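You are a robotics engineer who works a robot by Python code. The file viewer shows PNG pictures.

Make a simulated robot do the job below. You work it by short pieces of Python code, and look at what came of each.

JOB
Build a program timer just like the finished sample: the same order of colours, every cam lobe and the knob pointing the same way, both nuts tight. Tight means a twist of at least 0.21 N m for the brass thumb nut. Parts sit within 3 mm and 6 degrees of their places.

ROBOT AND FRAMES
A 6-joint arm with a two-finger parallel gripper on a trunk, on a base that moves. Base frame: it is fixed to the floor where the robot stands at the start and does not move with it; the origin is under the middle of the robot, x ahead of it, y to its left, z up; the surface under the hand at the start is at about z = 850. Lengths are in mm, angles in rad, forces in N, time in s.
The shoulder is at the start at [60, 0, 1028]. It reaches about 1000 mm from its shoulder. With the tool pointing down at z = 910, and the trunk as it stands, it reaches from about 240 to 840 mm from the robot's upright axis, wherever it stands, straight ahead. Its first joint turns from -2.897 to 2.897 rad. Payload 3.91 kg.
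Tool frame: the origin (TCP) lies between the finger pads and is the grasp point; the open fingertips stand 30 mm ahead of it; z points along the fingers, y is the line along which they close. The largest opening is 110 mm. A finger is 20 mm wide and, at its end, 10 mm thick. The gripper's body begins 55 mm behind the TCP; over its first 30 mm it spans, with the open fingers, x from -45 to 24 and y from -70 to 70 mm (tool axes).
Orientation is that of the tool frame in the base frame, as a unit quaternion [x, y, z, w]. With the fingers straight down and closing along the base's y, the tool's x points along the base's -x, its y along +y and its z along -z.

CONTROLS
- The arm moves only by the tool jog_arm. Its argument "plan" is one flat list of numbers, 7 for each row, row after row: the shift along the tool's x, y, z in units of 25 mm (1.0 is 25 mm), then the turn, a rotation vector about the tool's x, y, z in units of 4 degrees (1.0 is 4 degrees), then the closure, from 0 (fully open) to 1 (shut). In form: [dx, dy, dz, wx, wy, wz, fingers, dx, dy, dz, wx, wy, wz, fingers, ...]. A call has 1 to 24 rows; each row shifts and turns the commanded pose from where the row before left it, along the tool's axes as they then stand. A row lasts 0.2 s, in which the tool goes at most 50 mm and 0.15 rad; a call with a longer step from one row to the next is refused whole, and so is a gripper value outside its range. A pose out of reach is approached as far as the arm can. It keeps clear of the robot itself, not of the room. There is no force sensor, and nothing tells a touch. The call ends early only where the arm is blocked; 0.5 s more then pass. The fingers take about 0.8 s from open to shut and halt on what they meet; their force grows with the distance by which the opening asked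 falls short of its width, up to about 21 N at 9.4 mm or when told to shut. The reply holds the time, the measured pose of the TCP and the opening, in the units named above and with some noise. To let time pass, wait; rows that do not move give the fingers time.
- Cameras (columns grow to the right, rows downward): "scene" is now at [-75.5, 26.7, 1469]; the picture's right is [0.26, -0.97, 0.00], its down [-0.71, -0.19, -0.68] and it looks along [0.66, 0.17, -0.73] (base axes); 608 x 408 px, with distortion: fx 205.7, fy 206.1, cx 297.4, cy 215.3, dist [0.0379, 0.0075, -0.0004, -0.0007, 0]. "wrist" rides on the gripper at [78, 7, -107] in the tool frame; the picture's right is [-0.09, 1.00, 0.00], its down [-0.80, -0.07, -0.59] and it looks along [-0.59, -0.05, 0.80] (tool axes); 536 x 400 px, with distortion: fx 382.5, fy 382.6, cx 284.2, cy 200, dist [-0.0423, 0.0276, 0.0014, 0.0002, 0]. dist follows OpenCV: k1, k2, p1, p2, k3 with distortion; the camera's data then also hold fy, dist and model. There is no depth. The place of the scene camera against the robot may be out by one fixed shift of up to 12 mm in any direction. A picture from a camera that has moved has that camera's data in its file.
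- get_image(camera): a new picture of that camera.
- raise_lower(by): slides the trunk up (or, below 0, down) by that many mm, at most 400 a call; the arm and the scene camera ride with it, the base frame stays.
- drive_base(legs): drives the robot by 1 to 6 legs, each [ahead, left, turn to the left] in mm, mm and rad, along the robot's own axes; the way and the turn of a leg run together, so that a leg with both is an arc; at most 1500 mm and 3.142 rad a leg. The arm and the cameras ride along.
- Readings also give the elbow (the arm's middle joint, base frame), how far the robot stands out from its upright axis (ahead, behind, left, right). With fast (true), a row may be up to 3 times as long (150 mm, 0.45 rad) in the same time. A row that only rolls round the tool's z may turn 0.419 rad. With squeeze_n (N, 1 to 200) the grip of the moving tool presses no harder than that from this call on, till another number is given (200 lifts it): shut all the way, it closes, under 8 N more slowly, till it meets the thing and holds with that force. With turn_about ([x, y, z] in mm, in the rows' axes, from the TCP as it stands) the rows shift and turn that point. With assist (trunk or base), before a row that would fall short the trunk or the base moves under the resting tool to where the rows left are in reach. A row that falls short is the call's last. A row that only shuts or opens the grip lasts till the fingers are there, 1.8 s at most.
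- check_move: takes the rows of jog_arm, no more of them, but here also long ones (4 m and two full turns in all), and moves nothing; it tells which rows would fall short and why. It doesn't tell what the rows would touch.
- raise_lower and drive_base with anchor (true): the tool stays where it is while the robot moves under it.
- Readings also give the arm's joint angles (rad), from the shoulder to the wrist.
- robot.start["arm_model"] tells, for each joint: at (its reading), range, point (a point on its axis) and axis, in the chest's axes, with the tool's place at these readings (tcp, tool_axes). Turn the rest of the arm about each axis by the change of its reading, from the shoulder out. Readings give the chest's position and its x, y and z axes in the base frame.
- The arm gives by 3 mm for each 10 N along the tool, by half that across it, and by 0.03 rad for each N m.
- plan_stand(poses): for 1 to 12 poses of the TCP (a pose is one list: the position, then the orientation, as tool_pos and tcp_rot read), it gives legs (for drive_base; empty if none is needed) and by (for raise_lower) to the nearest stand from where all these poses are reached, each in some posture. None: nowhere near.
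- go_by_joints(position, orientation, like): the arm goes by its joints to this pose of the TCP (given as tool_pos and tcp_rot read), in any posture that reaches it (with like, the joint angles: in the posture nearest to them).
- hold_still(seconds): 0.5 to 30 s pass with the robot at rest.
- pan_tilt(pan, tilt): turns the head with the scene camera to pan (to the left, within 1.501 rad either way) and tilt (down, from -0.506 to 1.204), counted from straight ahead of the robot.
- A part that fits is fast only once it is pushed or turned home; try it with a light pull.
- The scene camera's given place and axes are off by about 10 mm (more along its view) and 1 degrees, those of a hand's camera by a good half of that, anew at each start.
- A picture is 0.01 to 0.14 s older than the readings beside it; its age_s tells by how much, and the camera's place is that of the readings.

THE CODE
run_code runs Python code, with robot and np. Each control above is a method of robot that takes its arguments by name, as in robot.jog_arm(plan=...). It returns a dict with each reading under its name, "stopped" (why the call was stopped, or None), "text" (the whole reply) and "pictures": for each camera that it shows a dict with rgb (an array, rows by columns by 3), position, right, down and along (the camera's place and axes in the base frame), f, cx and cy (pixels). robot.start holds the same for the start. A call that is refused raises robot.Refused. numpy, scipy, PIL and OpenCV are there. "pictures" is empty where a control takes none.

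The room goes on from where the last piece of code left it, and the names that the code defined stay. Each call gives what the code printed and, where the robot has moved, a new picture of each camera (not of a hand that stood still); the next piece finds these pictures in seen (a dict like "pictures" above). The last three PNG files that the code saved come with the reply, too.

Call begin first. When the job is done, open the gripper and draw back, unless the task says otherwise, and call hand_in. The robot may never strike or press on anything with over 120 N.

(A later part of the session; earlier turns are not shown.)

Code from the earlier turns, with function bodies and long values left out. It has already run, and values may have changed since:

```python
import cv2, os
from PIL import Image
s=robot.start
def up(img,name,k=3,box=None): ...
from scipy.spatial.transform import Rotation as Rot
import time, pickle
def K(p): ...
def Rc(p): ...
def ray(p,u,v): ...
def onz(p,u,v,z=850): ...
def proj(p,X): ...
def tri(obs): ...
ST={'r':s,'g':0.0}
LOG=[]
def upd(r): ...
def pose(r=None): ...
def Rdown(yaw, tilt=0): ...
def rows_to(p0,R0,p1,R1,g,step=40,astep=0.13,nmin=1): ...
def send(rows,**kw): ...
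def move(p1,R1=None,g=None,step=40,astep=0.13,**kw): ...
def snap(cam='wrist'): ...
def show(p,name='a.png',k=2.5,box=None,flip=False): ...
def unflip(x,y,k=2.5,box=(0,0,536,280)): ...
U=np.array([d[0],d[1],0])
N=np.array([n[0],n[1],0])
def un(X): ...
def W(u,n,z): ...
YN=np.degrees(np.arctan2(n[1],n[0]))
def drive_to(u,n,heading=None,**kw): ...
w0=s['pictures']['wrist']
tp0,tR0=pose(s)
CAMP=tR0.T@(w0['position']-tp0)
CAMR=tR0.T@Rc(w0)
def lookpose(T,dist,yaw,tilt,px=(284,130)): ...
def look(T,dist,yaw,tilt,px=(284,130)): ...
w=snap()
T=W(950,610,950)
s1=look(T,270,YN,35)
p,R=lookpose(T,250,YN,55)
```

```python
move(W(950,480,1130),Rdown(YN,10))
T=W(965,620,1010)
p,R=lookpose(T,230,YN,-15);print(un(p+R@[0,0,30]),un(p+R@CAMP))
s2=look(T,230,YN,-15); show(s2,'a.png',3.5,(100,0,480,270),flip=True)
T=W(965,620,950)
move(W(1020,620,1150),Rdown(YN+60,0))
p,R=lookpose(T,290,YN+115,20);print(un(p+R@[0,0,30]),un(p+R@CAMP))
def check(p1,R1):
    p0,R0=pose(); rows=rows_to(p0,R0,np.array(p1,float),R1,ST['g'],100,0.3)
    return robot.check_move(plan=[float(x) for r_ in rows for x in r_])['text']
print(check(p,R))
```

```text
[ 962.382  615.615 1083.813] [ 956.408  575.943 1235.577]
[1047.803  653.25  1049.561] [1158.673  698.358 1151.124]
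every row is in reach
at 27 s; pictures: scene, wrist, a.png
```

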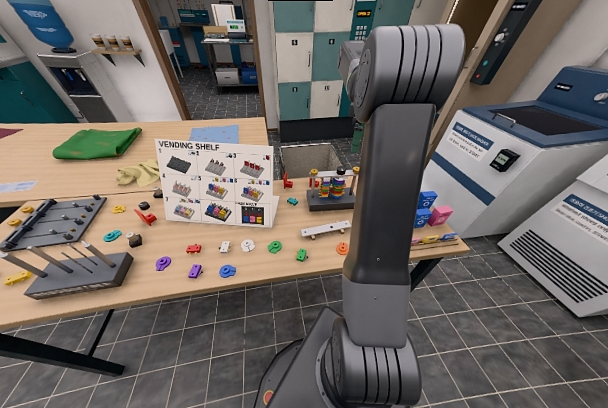

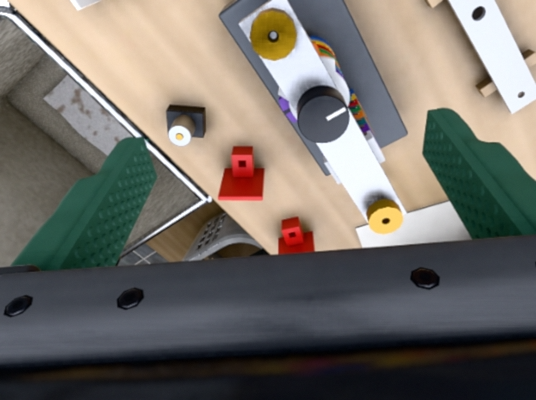

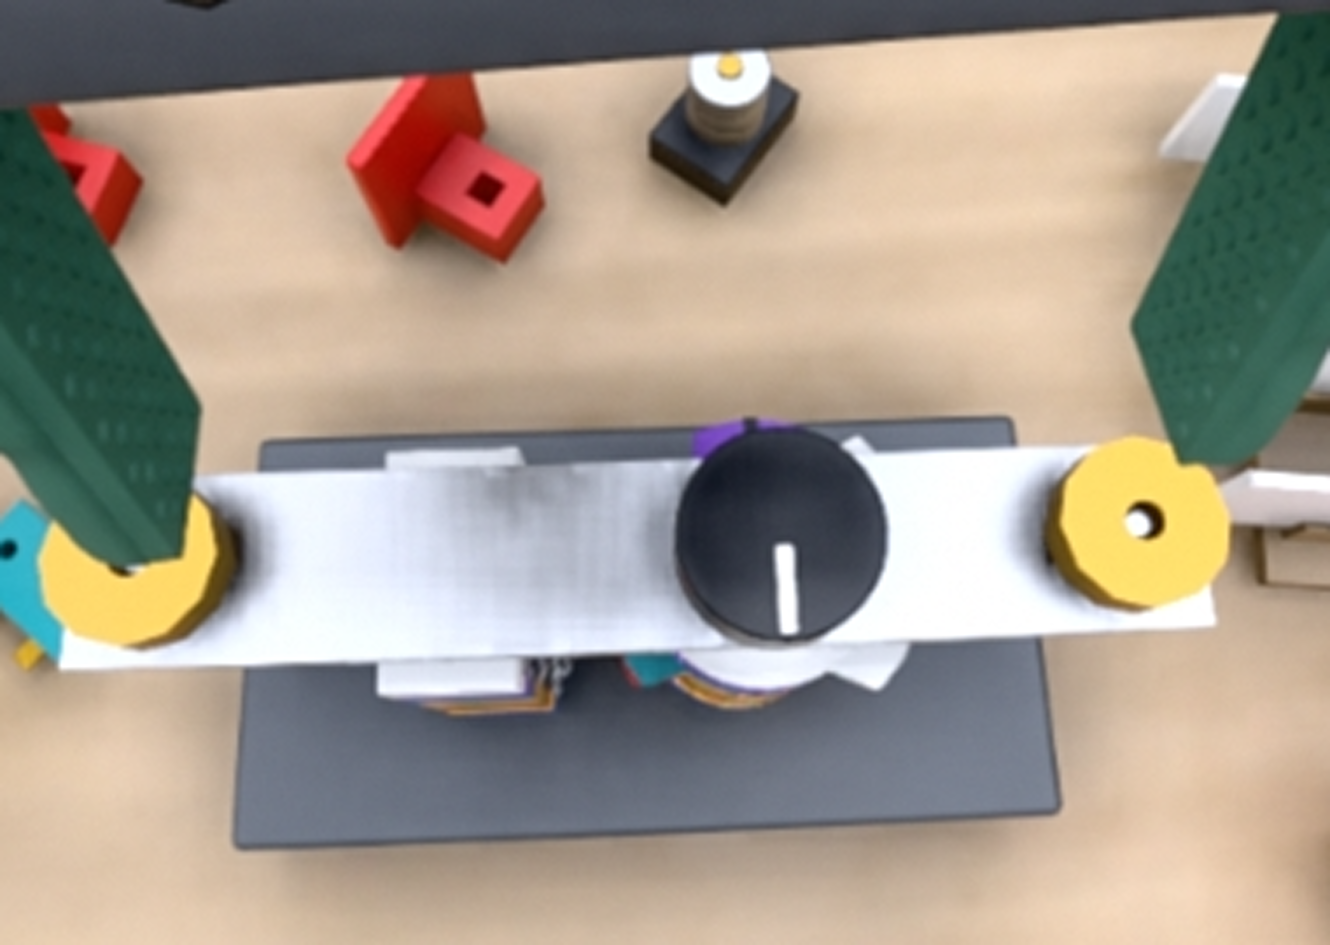

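```python
B=(100,0,480,270)
f=lambda x,y:unflip(x,y,3.5,B)
for nme,pa,pb in [('knobline_out',(826,130),(790,633)),('knobctr',(818,108),(784,545)),('nutR',(1137,114),(1144,521)),('brFL',(175,278),(60,668)),('baseFL',(216,912),(234,846)),('baseFR',(1274,848),(1061,810)),('swFL',(453,306),(377,695))]:
    X,e=tri([(s1,*f(*pa)),(s2,*f(*pb))]);print(nme,un(X),np.round(e,2))
T=W(965,620,945)
s3=look(T,310,YN+115,20); show(s3,'a.png',3.5,(100,0,480,270),flip=True)
print(ST['r']['text'])
```

```text
knobline_out [ 977.496  595.298 1023.569] [0.01 0.01]
knobctr [ 978.174  608.665 1024.428] [0.15 0.15]
nutR [1037.836  607.911 1019.887] [0.01 0.01]
brFL [ 859.355  601.874 1002.745] [1.84 1.84]
baseFL [857.03  569.087 890.686] [1.96 1.96]
baseFR [1052.351  559.017  893.046] [0.25 0.25]
swFL [909.983 593.425 996.723] [1. 1.]
time_s: 29.5
tool_pos: [1218.9, -313.1, 1084.9]
tcp_rot: [0.968, -0.179, -0.171, -0.036]
finger_gap: 109.8
joint angles: [-0.435, 1.035, 0.0, 0.38, 0.278, 1.953, -2.264]
elbow: [922.3, -442.3, 1291.7]
joints allow a turn about the tool's z of: [5.236, -0.698]
trunk travel left (down, up): [-443.0, 97.0]
robot x, y, heading: [554.5, -585.1, -0.0]
stands out: [799.0, 280.0, 355.0, 280.0]
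chest position: [555.5, -584.5, 1028.0]
chest axes: [[1.0, 0.0023, -0.0019], [-0.0023, 1.0, -0.0011], [0.0019, 0.0011, 1.0]]
head pan, tilt: [0.6, 0.799]
at 29 s; pictures: scene, wrist, a.png
```

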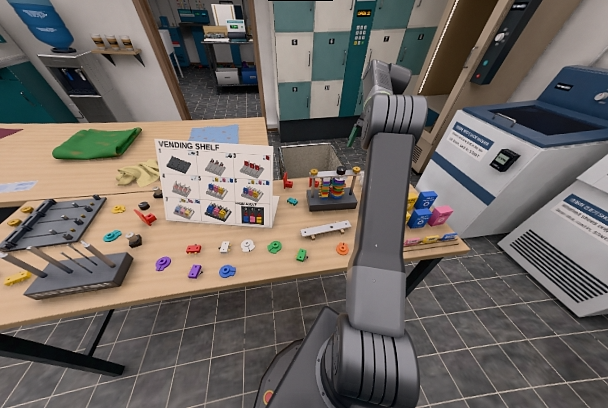

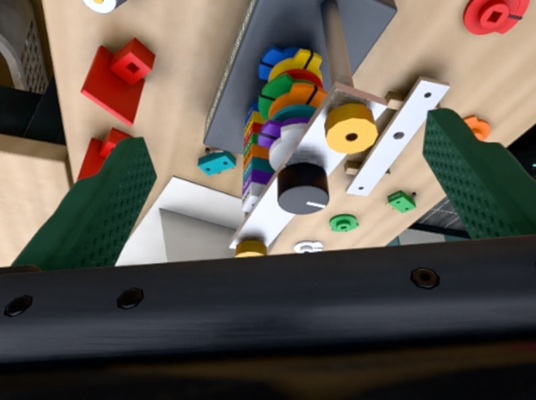

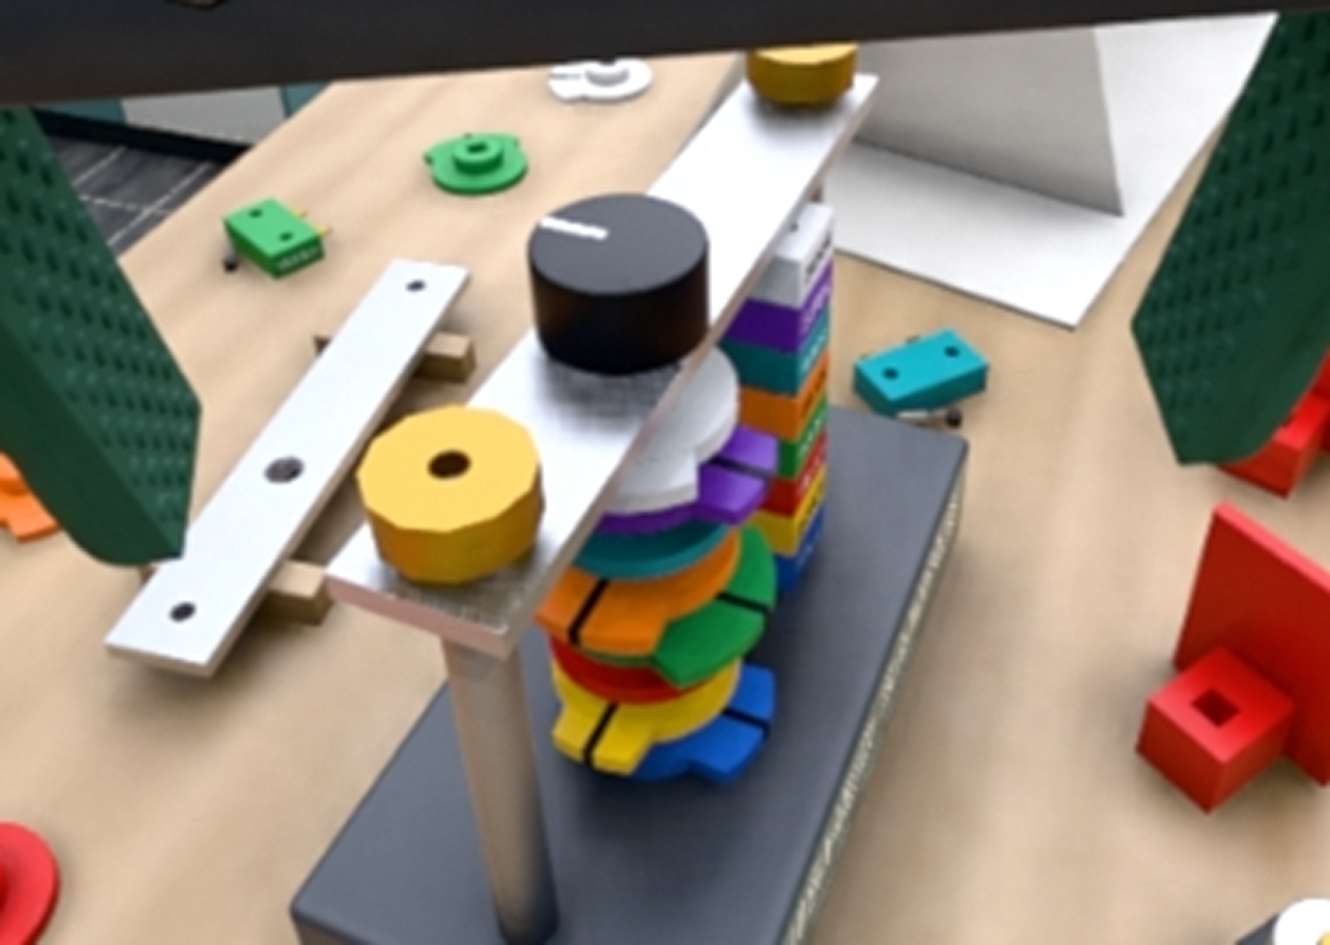

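```python
move(W(1040,600,1160),Rdown(YN+70,0))
move(W(900,400,1080),Rdown(YN,0))
rs=[]
for i in range(12):
    p=snap(); rs.append(np.r_[p['tp'],Rot.from_matrix(Rdown(YN).T@p['tR']).as_rotvec()*1000,p['position'],Rot.from_matrix((Rdown(YN)@CAMR).T@Rc(p)).as_rotvec()*1000,ST['r']['time_s']])
    if i>5: upd(robot.hold_still(seconds=0.5))
rs=np.array(rs);print(rs);print(rs.std(0));print(W(900,400,1080))
print([float(np.abs(LOG[-1]['rgb'].astype(int)-LOG[-k]['rgb']).mean()) for k in range(2,12)])
show(p,'a.png',3,(0,0,536,280),flip=True)
```

```text
[[ 912.9   -373.    1081.4      3.711    1.493   -3.876  851.1   -421.6   1187.2      1.604    1.079   -7.324   34.5  ]
 [ 912.9   -373.    1081.4      3.711    1.493   -3.876  851.1   -421.6   1187.2      1.604    1.079   -7.324   34.5  ]
 [ 912.9   -373.    1081.4      3.711    1.493   -3.876  851.1   -421.6   1187.2      1.604    1.079   -7.324   34.5  ]
 [ 912.9   -373.    1081.4      3.711    1.493   -3.876  851.1   -421.6   1187.2      1.604    1.079   -7.324   34.5  ]
 [ 912.9   -373.    1081.4      3.711    1.493   -3.876  851.1   -421.6   1187.2      1.604    1.079   -7.324   34.5  ]
 [ 912.9   -373.    1081.4      3.711    1.493   -3.876  851.1   -421.6   1187.2      1.604    1.079   -7.324   34.5  ]
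 [ 912.9   -373.    1081.4      3.711    1.493   -3.876  851.1   -421.6   1187.2      1.604    1.079   -7.324   34.5  ]
 [ 913.    -372.5   1081.2      1.856    0.746   -3.876  851.7   -423.3   1187.4      0.485   -0.664   -5.833   35.   ]
 [ 913.2   -372.1   1082.       1.856    0.746   -3.876  851.7   -423.2   1187.4      0.217   -0.618   -5.896   35.5  ]
 [ 913.2   -372.2   1082.       1.856    0.746   -3.876  851.7   -423.3   1187.4      0.217   -0.618   -5.896   36.   ]
 [ 913.2   -372.2   1082.       1.856    0.746   -3.876  851.7   -423.3   1187.4      0.222   -0.618   -5.826   36.5  ]
 [ 913.2   -372.2   1082.       1.856    0.746   -3.876  851.7   -423.3   1187.4      0.24    -0.618   -5.865   37.   ]]
[0.138 0.385 0.3   0.915 0.368 0.    0.296 0.829 0.099 0.658 0.841 0.72  0.869]
[ 911.813 -372.287 1080.   ]
[0.8532758084577114, 2.0955425995024877, 3.87175684079602, 7.428844838308458, 9.735834888059701, 2.0485572139303483, 9.705318718905472, 12.206142723880596, 7.99646144278607, 9.296850124378109]
at 38 s; pictures: scene, wrist, a.png
```

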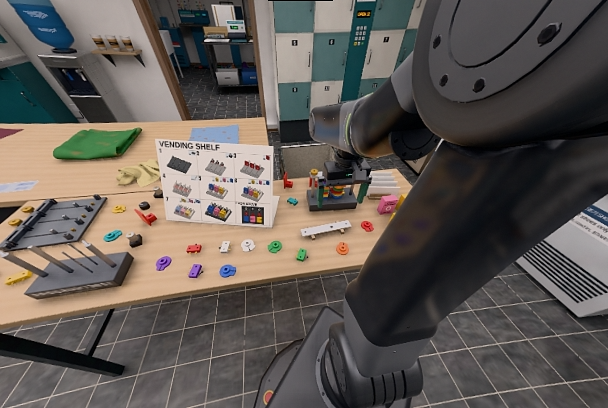

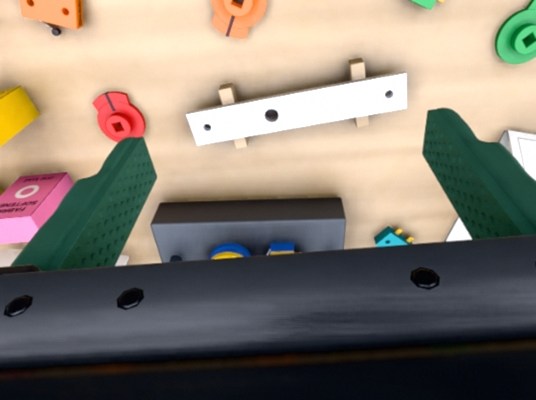

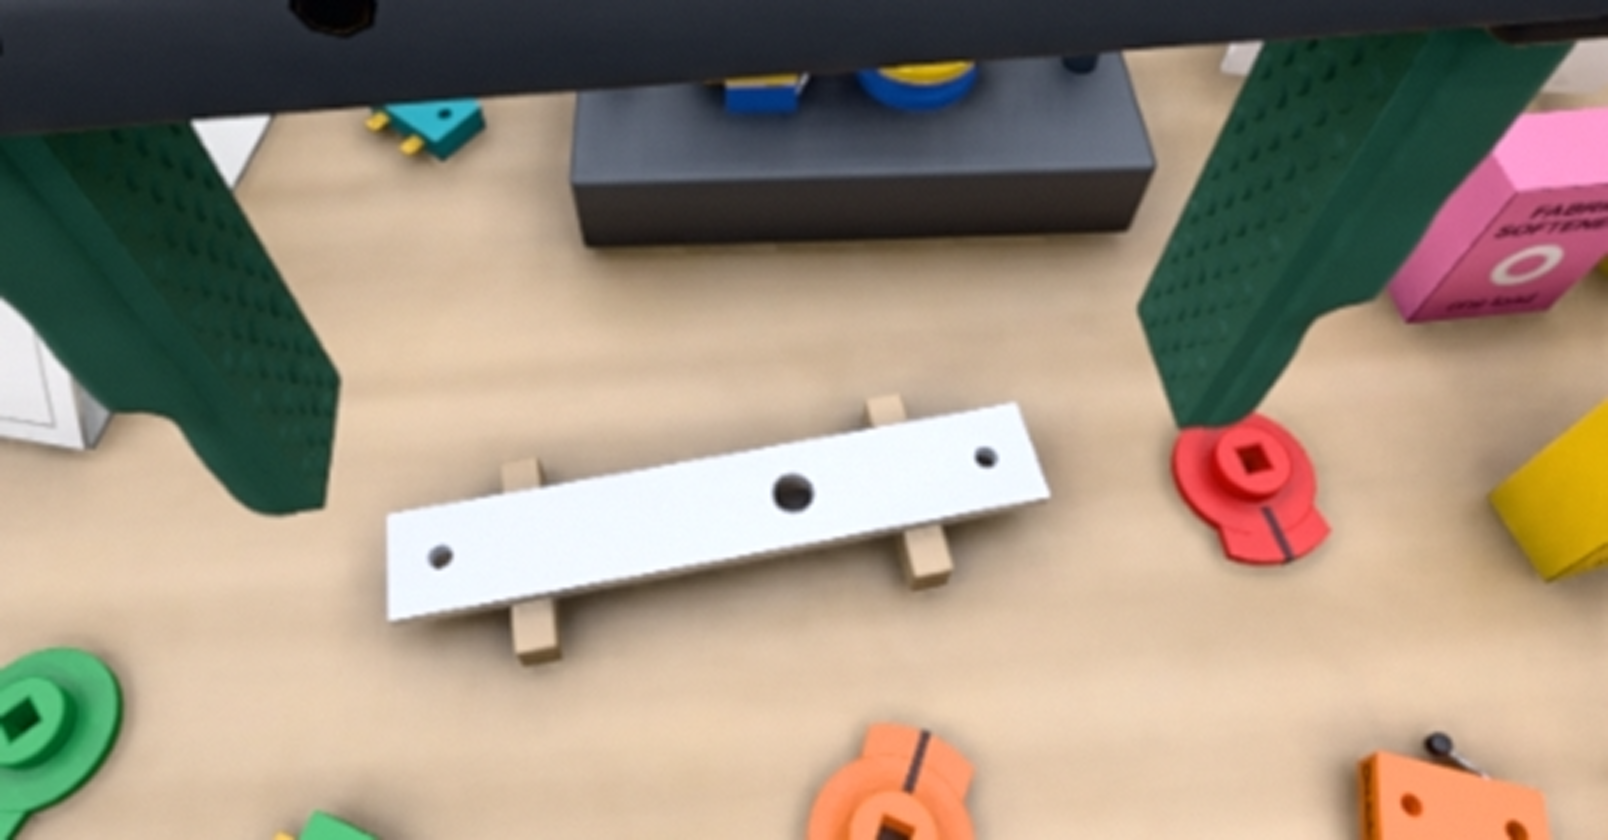

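```python
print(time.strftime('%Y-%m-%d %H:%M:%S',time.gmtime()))
def settle(t=0.5):
    upd(robot.hold_still(seconds=t)); return snap()
def jogw(dp,rv=(0,0,0),g=None,n=1,**kw):
    p0,R0=pose()
    if g is not None: ST['g']=g
    return send(rows_to(p0,R0,p0+np.array(dp,float),Rot.from_rotvec(np.radians(rv)).as_matrix()@R0,ST['g'],nmin=n),**kw)
prev=settle()['position']
for dp in [(0,0,0),(0,0,0),(0.3,0,0),(0.3,0,0),(0.3,0,0),(-0.3,0,0),(-0.3,0,0),(-0.3,0,0),(0,0.5,0),(0,-0.5,0),(0,0,-1),(0,0,1),(10,0,0),(-10,0,0)]:
    jogw(dp); p=settle(); print(dp,p['position']-prev,Rot.from_matrix((Rdown(YN)@CAMR).T@Rc(p)).as_rotvec()*1000); prev=p['position']
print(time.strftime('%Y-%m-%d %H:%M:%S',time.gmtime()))
```

```text
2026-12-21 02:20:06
(0, 0, 0) [0. 0. 0.] [ 0.217 -0.618 -5.896]
(0, 0, 0) [0. 0. 0.] [ 0.217 -0.618 -5.896]
(0.3, 0, 0) [0. 0. 0.] [ 0.217 -0.618 -5.896]
(0.3, 0, 0) [0. 0. 0.] [ 0.217 -0.618 -5.896]
(0.3, 0, 0) [0. 0. 0.] [ 0.222 -0.618 -5.826]
(-0.3, 0, 0) [0. 0. 0.] [ 0.217 -0.618 -5.896]
(-0.3, 0, 0) [-1.8  1.4 -0.8] [ 0.354 -1.143 -5.801]
(-0.3, 0, 0) [ 0.4 -0.2  1.4] [ 0.231 -2.286 -6.582]
(0, 0.5, 0) [-0.6  0.8 -0.8] [ 1.281 -0.769 -5.766]
(0, -0.5, 0) [0. 0. 0.] [ 1.203 -0.667 -5.799]
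(0, 0, -1) [ 0.8 -0.5 -1. ] [ 3.358  0.561 -3.866]
(0, 0, 1) [-0.4  1.   2.5] [-0.113 -1.152 -4.674]
(10, 0, 0) [10.9 -0.1 -0.5] [ 2.121 -1.449 -4.392]
(-10, 0, 0) [-11.1   0.1  -1.5] [ 1.839 -0.835 -5.429]
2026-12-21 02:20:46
at 51 s; pictures: scene, wrist
```

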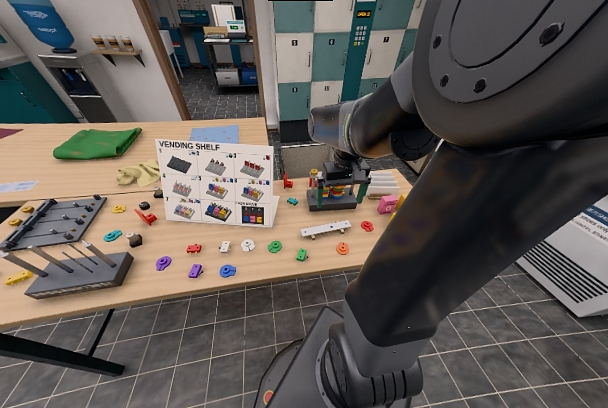

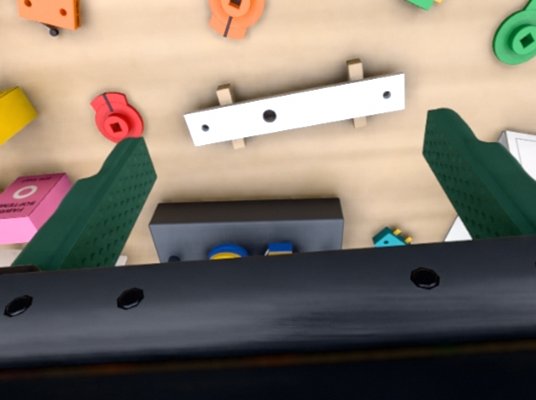

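```python
from scipy.ndimage import map_coordinates, gaussian_filter
from scipy.optimize import least_squares
def lin(img): return (img.astype(float)/255)**2.2
def samp(img,uv):
    uv=np.asarray(uv);sh=uv.shape[:-1];q=uv.reshape(-1,2)
    out=np.stack([map_coordinates(img[...,c],[q[:,1],q[:,0]],order=1,mode='nearest') for c in range(img.shape[2])],-1)
    return out.reshape(*sh,-1)
def blob(p,uv,r,dark=True):
    # outline centre of a dark round hole
    g=p['rgb'].astype(float).mean(2,keepdims=True); c=np.array(uv,float)
    for it in range(3):
        th=np.linspace(0,2*np.pi,32,endpoint=False);D=np.c_[np.cos(th),np.sin(th)]
        t=np.arange(0,r*1.5+2,0.1)
        pr=samp(g,c+t[None,:,None]*D[:,None,:])[...,0]
        gr=np.gradient(gaussian_filter(pr,(0,5)),axis=1)*(1 if dark else -1)
        gr[:,t<0.4*r]=0
        P=c+t[gr.argmax(1)][:,None]*D
        e=cv2.fitEllipse(P.astype(np.float32)); c=np.array(e[0])
    return c,np.array(e[1])
for p in LOG[-16:]:
    c1,e1=blob(p,(206,128),4);c2,e2=blob(p,(270,116),6);c3,e3=blob(p,(388,95),4)
    print(c2,e2,un(onz(p,*c1,865))[:2],un(onz(p,*c2,865))[:2],un(onz(p,*c3,865))[:2],p['position'],p['tp'])
```

```text
[271.118 115.11 ] [12.64  13.294] [979.797 469.653] [919.522 462.957] [815.054 451.425] [ 851.7 -423.3 1187.4] [ 913.2 -372.2 1082. ]
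[271.121 115.077] [12.385 13.173] [979.777 469.619] [919.521 462.931] [815.074 451.417] [ 851.7 -423.3 1187.4] [ 913.2 -372.2 1082. ]
[271.1   115.077] [12.431 13.159] [979.794 469.601] [919.54  462.929] [815.122 451.389] [ 851.7 -423.3 1187.4] [ 913.2 -372.2 1082. ]
[271.144 115.07 ] [12.305 13.073] [979.773 469.602] [919.5   462.926] [815.097 451.389] [ 851.7 -423.3 1187.4] [ 913.2 -372.2 1082. ]
[271.133 115.072] [12.372 13.094] [979.767 469.591] [919.51  462.927] [815.097 451.402] [ 851.7 -423.3 1187.4] [ 913.2 -372.2 1082. ]
[271.13  115.099] [12.543 13.257] [979.774 469.645] [919.515 462.953] [815.057 451.427] [ 851.7 -423.3 1187.4] [ 913.2 -372.2 1082. ]
[271.129 115.104] [12.664 13.295] [979.794 469.652] [919.505 462.958] [815.054 451.393] [ 851.7 -423.3 1187.4] [ 913.2 -372.2 1082. ]
[271.112 115.083] [12.503 13.184] [979.793 469.605] [919.53  462.936] [815.09  451.413] [ 851.7 -423.3 1187.4] [ 913.2 -372.2 1082. ]
[269.623 115.14 ] [12.362 13.015] [978.831 468.728] [918.713 462.114] [814.912 450.683] [ 849.9 -421.9 1186.6] [ 910.9 -371.4 1081.7]
[270.212 115.791] [12.205 13.055] [979.71  470.333] [919.237 463.575] [814.779 452.069] [ 850.3 -422.1 1188. ] [ 911.9 -371.8 1081. ]
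[269.209 115.976] [12.536 13.236] [978.777 469.808] [918.466 463.085] [814.144 451.662] [ 849.7 -421.3 1187.2] [ 910.3 -372.3 1080.8]
[269.254 115.946] [12.567 13.29 ] [978.763 469.825] [918.406 463.104] [814.076 451.667] [ 849.7 -421.3 1187.2] [ 910.4 -372.3 1080.9]
[269.94  115.544] [12.361 13.187] [978.026 468.308] [917.923 461.767] [813.78  450.522] [ 850.5 -421.8 1186.2] [ 912.  -372.3 1081.9]
[269.437 115.22 ] [12.557 13.227] [978.753 470.769] [918.317 464.188] [813.811 452.807] [ 850.1 -420.8 1188.7] [ 911.3 -372.3 1082.6]
[272.338 110.008] [13.94  15.968] [985.783 478.735] [922.774 466.116] [819.53  460.822] [ 861.  -420.9 1188.2] [ 921.8 -371.2 1081.8]
[269.072 115.6  ] [12.528 13.365] [978.478 469.448] [918.283 462.763] [814.137 451.465] [ 849.9 -420.8 1186.7] [ 910.9 -371.  1081.6]
at 51 s; pictures: none, as the robot has not moved
```

```python
move(W(919,463,925),Rdown(YN)); p=settle()
uv=proj(p,W(919.5,463,865))[0];print(uv)
c0,e=blob(p,uv,11);c0,e=blob(p,c0,e.mean()/2);print(c0,e)
ref=p; X0=onz(ref,*c0,865); rr=e.mean()/2; c=c0
def test(seq):
    global c
    tot=np.zeros(3)
    for dp in seq:
        tot+=dp
        jogw(dp[0]*U+dp[1]*N+np.array([0,0,dp[2]])); p=settle(); c,e=blob(p,c,rr)
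        print(tot,'real',-un(onz(ref,*c,865)-X0)[:2],'cam',un(p['position']-ref['position']),'tp',un(p['tp']-ref['tp']),ST['r']['joint angles'])
test([(0.3,0,0)]*8+[(-0.3,0,0)]*10)
show(p,'a.png',2.5,(0,0,536,280),flip=True)
```

```text
[285.233 127.146]
[288.049 126.439] [24.865 27.074]
[0.3 0.  0. ] real [-0.385  0.264] cam [-0.427  0.133  0.4  ] tp [-0.355  0.063  0.5  ] [-0.744, 0.592, 0.0, 1.733, -0.002, 0.817, -0.023]
[0.6 0.  0. ] real [-0.375  0.228] cam [-0.355  0.063  0.4  ] tp [-0.355  0.063  0.4  ] [-0.744, 0.592, 0.0, 1.733, -0.002, 0.817, -0.023]
[0.9 0.  0. ] real [0.406 1.286] cam [0.828 1.007 2.1  ] tp [0.739 1.925 0.5  ] [-0.742, 0.592, 0.0, 1.73, -0.002, 0.819, -0.024]
[1.2 0.  0. ] real [0.414 1.319] cam [0.828 1.007 2.1  ] tp [0.739 1.925 0.5  ] [-0.742, 0.592, 0.0, 1.73, -0.002, 0.819, -0.024]
[1.5 0.  0. ] real [0.413 1.299] cam [0.828 1.007 2.1  ] tp [0.739 1.925 0.5  ] [-0.742, 0.592, 0.0, 1.73, -0.002, 0.819, -0.024]
[1.8 0.  0. ] real [1.122 0.848] cam [1.532 1.163 0.4  ] tp [ 1.89   0.958 -0.8  ] [-0.738, 0.593, 0.0, 1.731, -0.002, 0.819, -0.026]
[2.1 0.  0. ] real [1.601 1.022] cam [1.674 1.166 0.5  ] tp [1.174 1.368 0.2  ] [-0.738, 0.593, 0.0, 1.73, -0.002, 0.819, -0.028]
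[2.4 0.  0. ] real [1.606 1.003] cam [1.674 1.166 0.5  ] tp [1.174 1.368 0.1  ] [-0.738, 0.593, 0.0, 1.73, -0.002, 0.819, -0.028]
[2.1 0.  0. ] real [1.613 0.991] cam [1.674 1.166 0.5  ] tp [1.174 1.368 0.1  ] [-0.738, 0.593, 0.0, 1.73, -0.002, 0.819, -0.028]
[1.8 0.  0. ] real [1.048 0.17 ] cam [ 1.215 -0.612  1.4  ] tp [ 1.209 -0.329  0.6  ] [-0.74, 0.59, 0.0, 1.733, -0.002, 0.819, -0.026]
[1.5 0.  0. ] real [1.062 0.16 ] cam [ 1.215 -0.612  1.4  ] tp [ 1.209 -0.329  0.6  ] [-0.74, 0.59, 0.0, 1.733, -0.002, 0.819, -0.026]
[1.2 0.  0. ] real [ 0.669 -0.097] cam [ 0.214 -0.066  0.   ] tp [1.246 1.299 0.1  ] [-0.74, 0.592, 0.0, 1.733, -0.002, 0.817, -0.024]
[0.9 0.  0. ] real [ 0.692 -0.011] cam [0.283 0.006 0.   ] tp [1.246 1.299 0.1  ] [-0.74, 0.592, 0.0, 1.733, -0.002, 0.817, -0.024]
[0.6 0.  0. ] real [0.308 0.222] cam [-0.141 -0.003  0.4  ] tp [0.819 1.431 0.5  ] [-0.742, 0.592, 0.0, 1.733, -0.002, 0.817, -0.024]
[0.3 0.  0. ] real [-0.076  0.499] cam [-0.214  0.066  0.7  ] tp [-1.345  0.043  0.2  ] [-0.742, 0.59, 0.0, 1.733, -0.002, 0.819, -0.023]
[-0.  0.  0.] real [-0.482  0.207] cam [-0.014  0.707  1.8  ] tp [ 0.049  1.062 -0.4  ] [-0.744, 0.592, 0.0, 1.733, -0.002, 0.817, -0.023]
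[-0.3  0.   0. ] real [-0.707  1.474] cam [0.098 2.124 0.8  ] tp [-0.315  1.55  -0.3  ] [-0.744, 0.592, 0.0, 1.73, -0.002, 0.819, -0.021]
[-0.6  0.   0. ] real [-1.094  1.734] cam [-0.329  2.256  1.2  ] tp [-0.67   1.613  0.1  ] [-0.745, 0.592, 0.0, 1.73, -0.002, 0.82, -0.021]
at 68 s; pictures: scene, wrist, a.png
```

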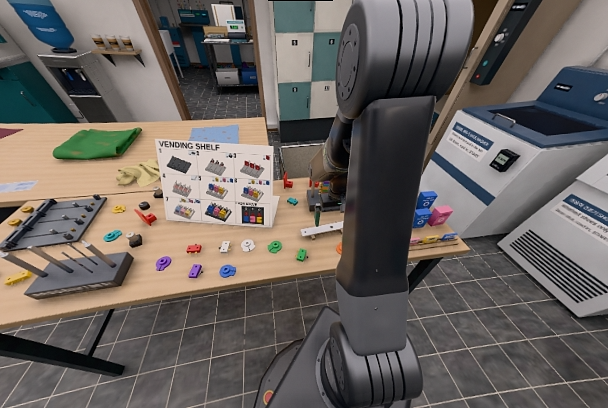

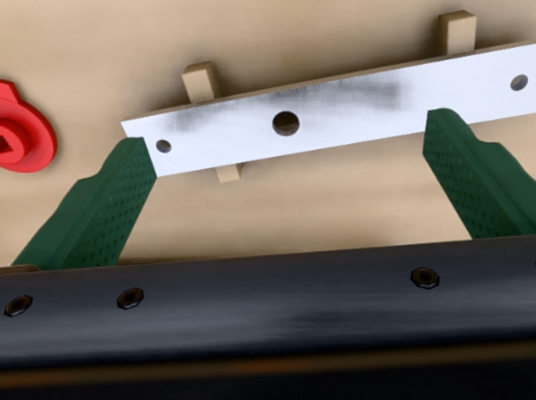

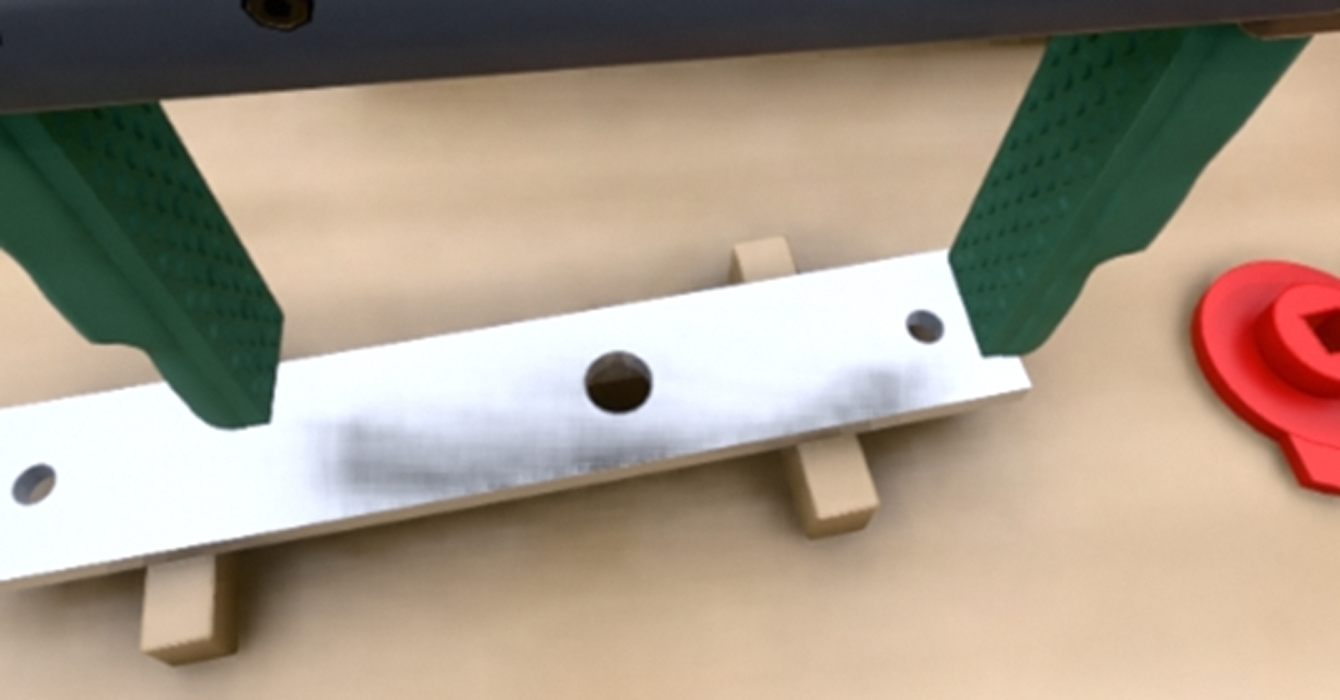

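```python
CAL=[]
T=W(905,461,865)
views=[(0,0,200,(284,110)),(0,15,230,(284,150)),(0,30,230,(284,110)),(0,-15,240,(284,80)),(35,10,220,(284,110)),(70,0,220,(284,120)),(90,-10,240,(284,120)),(90,20,250,(284,130)),(50,-10,300,(284,100)),(20,0,330,(284,160)),(-20,20,300,(284,60)),(-35,5,220,(284,120)),(-65,0,230,(284,120)),(-90,-10,250,(284,120)),(-60,-15,240,(284,100)),(-30,25,240,(284,130)),(0,0,215,(284,60)),(5,0,215,(284,170))]
for yw,tl,ds,px in views:
    p_,R_=lookpose(T,ds,YN+yw,tl,px)
    tips=[un(p_+R_@[0,sy*65,30]) for sy in(-1,1)]
    print(yw,tl,un(p_).round(),un(p_+R_@CAMP).round(),tips[0].round(),tips[1].round())
```

```text
0 0 [904. 460. 942.] [ 898.  382. 1049.] [969. 460. 912.] [839. 460. 912.]
0 15 [901. 404. 948.] [ 895.  301. 1030.] [966. 412. 919.] [836. 412. 919.]
0 30 [903. 397. 949.] [ 897.  277. 1003.] [968. 412. 923.] [838. 412. 923.]
0 -15 [904. 492. 982.] [ 898.  444. 1104.] [969. 484. 953.] [839. 484. 953.]
35 10 [919. 439. 958.] [ 968.  358. 1049.] [969. 481. 928.] [862. 406. 928.]
70 0 [918. 455. 959.] [ 988.  422. 1065.] [940. 516. 929.] [895. 393. 929.]
90 -10 [908. 458. 979.] [ 966.  453. 1097.] [913. 523. 949.] [913. 393. 949.]
90 20 [976. 458. 965.] [1085.  452. 1038.] [965. 523. 937.] [965. 393. 937.]
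50 -10 [ 905.  456. 1040.] [ 946.  414. 1159.] [ 951.  503. 1011.] [ 868.  403. 1011.]
20 0 [ 928.  374. 1043.] [ 949.  299. 1149.] [ 989.  396. 1013.] [ 867.  352. 1013.]
-20 20 [ 881.  397. 1033.] [ 838.  296. 1107.] [ 945.  384. 1005.] [ 823.  429. 1005.]
-35 5 [891. 444. 957.] [ 836.  376. 1056.] [946. 409. 927.] [839. 483. 927.]
-65 0 [888. 455. 968.] [ 815.  428. 1074.] [915. 396. 938.] [860. 514. 938.]
-90 -10 [900. 464. 989.] [ 842.  470. 1107.] [895. 399. 959.] [895. 529. 959.]
-60 -15 [921. 472. 980.] [ 877.  453. 1103.] [947. 412. 951.] [882. 524. 951.]
-30 25 [867. 401. 952.] [ 804.  304. 1016.] [929. 379. 925.] [817. 444. 925.]
0 0 [906. 478. 965.] [ 900.  400. 1071.] [971. 478. 935.] [841. 478. 935.]
5 0 [904. 425. 941.] [ 905.  347. 1047.] [969. 430. 911.] [840. 419. 911.]
at 68 s; pictures: none, as the robot has not moved
```

```python
for yw,tl,ds,px in views:
    p_,R_=lookpose(T,ds,YN+yw,tl,px)
    r=move(p_,R_)
    if 'out of reach' in r['text']: print('reach',yw,tl)
    CAL.append(settle())
move(W(900,400,1050),Rdown(YN))
def sheet(ps,name,cols=4,k=0.8,box=(0,0,536,280)):
    ims=[cv2.resize(np.ascontiguousarray(p['rgb'][box[1]:box[3],box[0]:box[2]][::-1,::-1]),None,fx=k,fy=k,interpolation=cv2.INTER_AREA if k<1 else cv2.INTER_CUBIC) for p in ps]
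    while len(ims)%cols: ims.append(ims[0]*0)
    Image.fromarray(np.vstack([np.hstack(ims[i:i+cols]) for i in range(0,len(ims),cols)])).save(name)
sheet(CAL,'a.png')
off=np.array([p['tR'].T@(p['position']-p['tp']) for p in LOG[-60:]]); print(off.mean(0),off.std(0))
Rm=Rot.from_matrix([p['tR'].T@Rc(p) for p in LOG[-60:]]); print(Rm.mean().as_matrix(),(Rm.mean().inv()*Rm).as_rotvec().std(0)*1000)
```

```text
[  78.634    6.755 -105.66 ] [0.986 0.703 0.683]
[[-0.088 -0.801 -0.592]
 [ 0.996 -0.071 -0.052]
 [-0.001 -0.595  0.804]] [1.058 1.255 0.883]
at 107 s; pictures: scene, wrist, a.png
```

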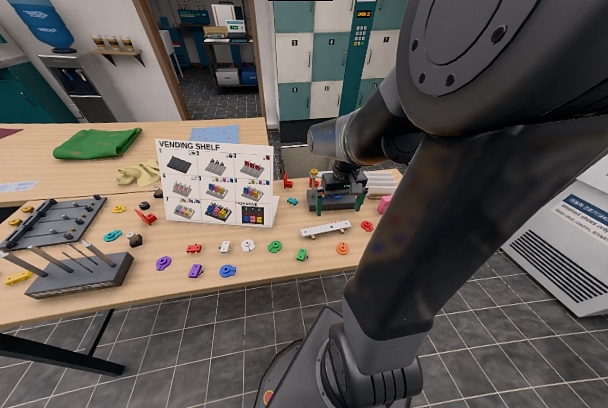

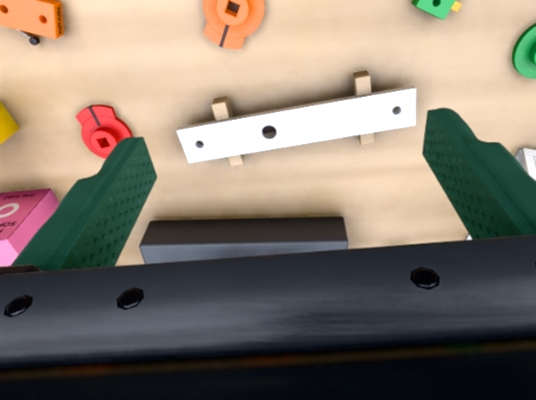

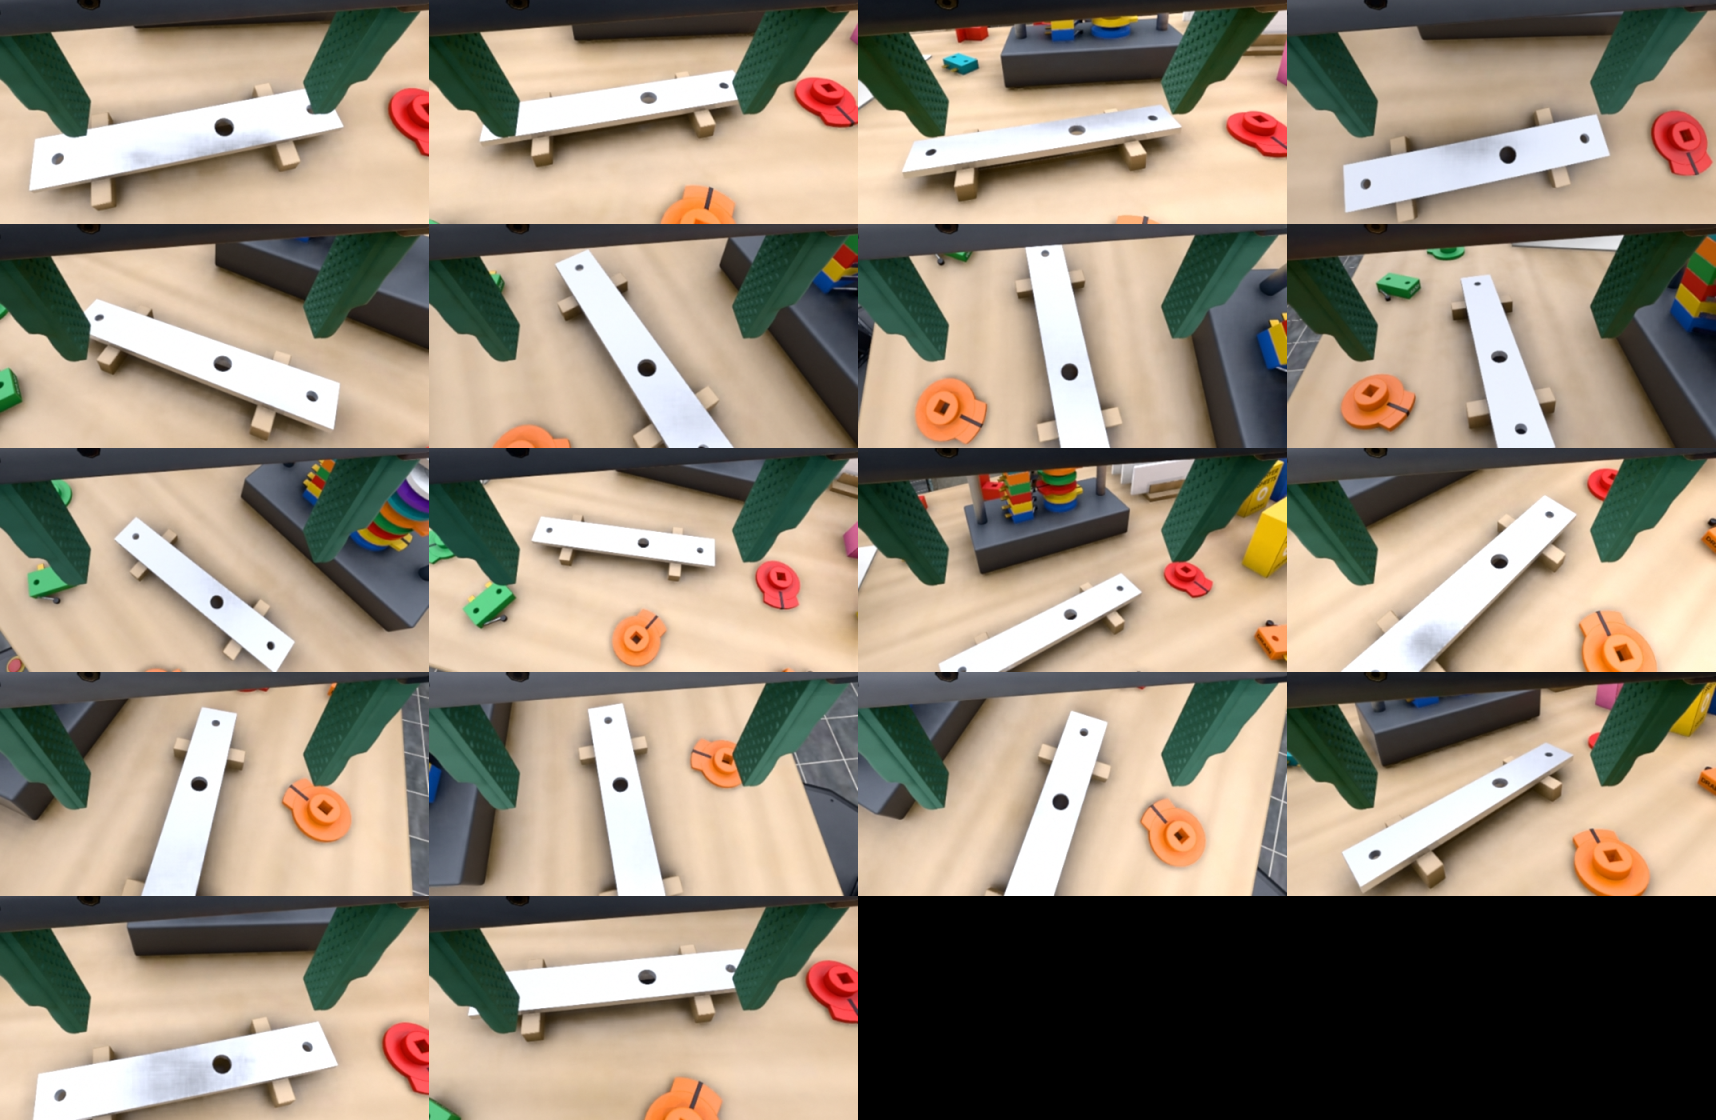

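```python
FX,FY,CX,CY=382.5,382.6,284.2,200.0; DI=np.array(w0['dist'],float)
def pix(Xc):
    x=Xc[...,0]/Xc[...,2];y=Xc[...,1]/Xc[...,2];r2=x*x+y*y
    k=1+DI[0]*r2+DI[1]*r2*r2
    return np.stack([FX*(x*k+2*DI[2]*x*y+DI[3]*(r2+2*x*x))+CX,FY*(y*k+DI[2]*(r2+2*y*y)+2*DI[3]*x*y)+CY],-1)
def RV(v): return Rot.from_rotvec(v).as_matrix()
NOMP=np.array([78.3,6.9,-106.5]); NOMR=Rm.mean().as_matrix()
MP=NOMP.copy(); MR=NOMR.copy()
def orth(R): return Rot.from_matrix(R).as_matrix()
def hand(p,w=0.5):
    R1=orth(Rc(p))@NOMR.T; p1=np.array(p['position'])-R1@NOMP
    R=R1@RV(w*Rot.from_matrix(R1.T@p['tR']).as_rotvec())
    return p1*(1-w)+w*p['tp'],R
def cam(p):
    hp,hR=p.get('H') or hand(p); return hp+hR@MP,hR@MR
def pj(c,X): return pix((np.asarray(X)-c[0])@c[1])
def gmask(p,margin=3):
    m=np.zeros((400,536),np.uint8)
    cv2.fillPoly(m,[np.array([[0,268],[536,234],[536,400],[0,400]])],1)
    g=p.get('gap',110)/2
    for sy in(-1,1):
        secs=[(30,10,9),(22,10.5,12),(0,11,14),(-10,12,20),(-55,14,24)]
        for (z0,w0_,t0),(z1,w1,t1) in zip(secs[:-1],secs[1:]):
            P=np.array([[sx*w_,sy*(g+t*j),z] for z,w_,t in((z0,w0_,t0),(z1,w1,t1)) for sx in(-1,1) for j in(0,1)])
            uv=pj((MP,MR),P); cv2.fillConvexPoly(m,cv2.convexHull(np.round(uv).astype(np.int32)),1)
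    m[:2]=1;m[:,:2]=1;m[:,-2:]=1
    return cv2.dilate(m,cv2.getStructuringElement(cv2.MORPH_ELLIPSE,(2*margin+1,)*2))>0
def seg(a,b,n,trim=0.1):
    a=np.array(a,float);b=np.array(b,float);t=np.linspace(trim,1-trim,n)[:,None]
    return np.c_[a+t*(b-a),np.tile((b-a)/np.linalg.norm(b-a),(n,1))]
def arc(c,r,n,a0=0,a1=360):
    th=np.radians(np.linspace(a0,a1,n,endpoint=(a1-a0)<359))
    return np.c_[c[0]+r*np.cos(th),c[1]+r*np.sin(th),np.full(n,float(c[2])),-np.sin(th),np.cos(th),np.zeros(n)]
def poly(P,n,trim=0.1): return np.vstack([seg(P[i],P[(i+1)%len(P)],n[i%len(n)],trim) for i in range(len(P))])
def xf(E,t,R): return np.c_[E[:,:3]@R.T+t,E[:,3:6]@R.T]
def Rz(a): a=np.radians(a);return np.array([[np.cos(a),-np.sin(a),0],[np.sin(a),np.cos(a),0],[0,0,1.]])
def findedges(p,c,E,rad,mask=None,thr=4,img=None):
    if img is None:
        if 'f32' not in p: p['f32']=p['rgb'].astype(np.float32)
        img=p['f32']
    uv=pj(c,E[:,:3]);tn=pj(c,E[:,:3]+0.05*E[:,3:6])-uv;tn/=np.linalg.norm(tn,axis=1)[:,None]+1e-12;nr=np.c_[-tn[:,1],tn[:,0]]
    t=np.arange(-rad-1.5,rad+1.51,0.125)
    pr=sum(samp(img,uv[:,None]+t[None,:,None]*nr[:,None]+o*tn[:,None]) for o in(-1,0,1))/3
    g=np.linalg.norm(gaussian_filter(pr,(0,5,0),order=(0,1,0),mode='nearest'),axis=2)*8
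    pk=np.zeros_like(g,bool);pk[:,1:-1]=(g[:,1:-1]>=g[:,:-2])&(g[:,1:-1]>g[:,2:]);pk[:,np.abs(t)>rad]=False
    sc=np.where(pk,g*np.exp(-0.5*(t/rad/0.9)**2),0);i=np.clip(sc.argmax(1),1,len(t)-2);k=np.arange(len(E))
    den=g[k,i-1]-2*g[k,i]+g[k,i+1];sub=np.clip(0.5*(g[k,i-1]-g[k,i+1])/np.where(den<-1e-9,den,-1),-1,1)
    off=t[i]+sub*0.125;ok=(sc[k,i]>0)&(g[k,i]>thr)&(((E[:,:3]-c[0])@c[1])[:,2]>20)
    ok&=(uv[:,0]>2)&(uv[:,0]<533)&(uv[:,1]>2)&(uv[:,1]<397)
    if mask is not None: ok&=~mask[np.clip(np.round(uv[:,1]).astype(int),0,399),np.clip(np.round(uv[:,0]).astype(int),0,535)]
    return uv+off[:,None]*nr,nr,ok
def overlay(p,sets,name='a.png',k=3,box=(0,0,536,280),save=True):
    im=cv2.resize(np.ascontiguousarray(p['rgb'][box[1]:box[3],box[0]:box[2]]),None,fx=k,fy=k,interpolation=cv2.INTER_CUBIC)
    for uv,col in sets:
        for u,v in uv:
            if np.isfinite(u) and abs(u)<3000 and abs(v)<3000: cv2.circle(im,(int(round(((u-box[0]+.5)*k-.5)*4)),int(round(((v-box[1]+.5)*k-.5)*4))),5,col,-1,cv2.LINE_AA,2)
    im=np.ascontiguousarray(im[::-1,::-1])
    if save: Image.fromarray(im).save(name)
    return im
def bridgeE(q):
    x,y,z,yaw,L0,L1,Wd,h0,h1,rb,rs=q
    E=np.vstack([poly([[-L0,-Wd/2,0],[L1,-Wd/2,0],[L1,Wd/2,0],[-L0,Wd/2,0]],[24,8]),arc([0,0,0],rb,20),arc([-h0,0,0],rs,16),arc([h1,0,0],rs,16)])
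    return xf(E,np.array([x,y,z]),Rz(yaw))
YU=YN-90
X=W(919.5,463,865); qb=np.array([X[0],X[1],865,YU+186.2,73,119,30,60,105,5.8,3.3])
ims=[]
for p in CAL[:8]:
    m=gmask(p); ov=overlay(dict(rgb=np.where(m[...,None],p['rgb']//2+np.array([80,0,0],np.uint8),p['rgb'])),[(pj(cam(p),bridgeE(qb)[:,:3]),(255,0,0))],k=1.5,save=False);ims.append(ov)
Image.fromarray(np.vstack([np.hstack(ims[i:i+2]) for i in range(0,8,2)])).save('a.png')
```

```text
at 107 s; pictures: a.png
```

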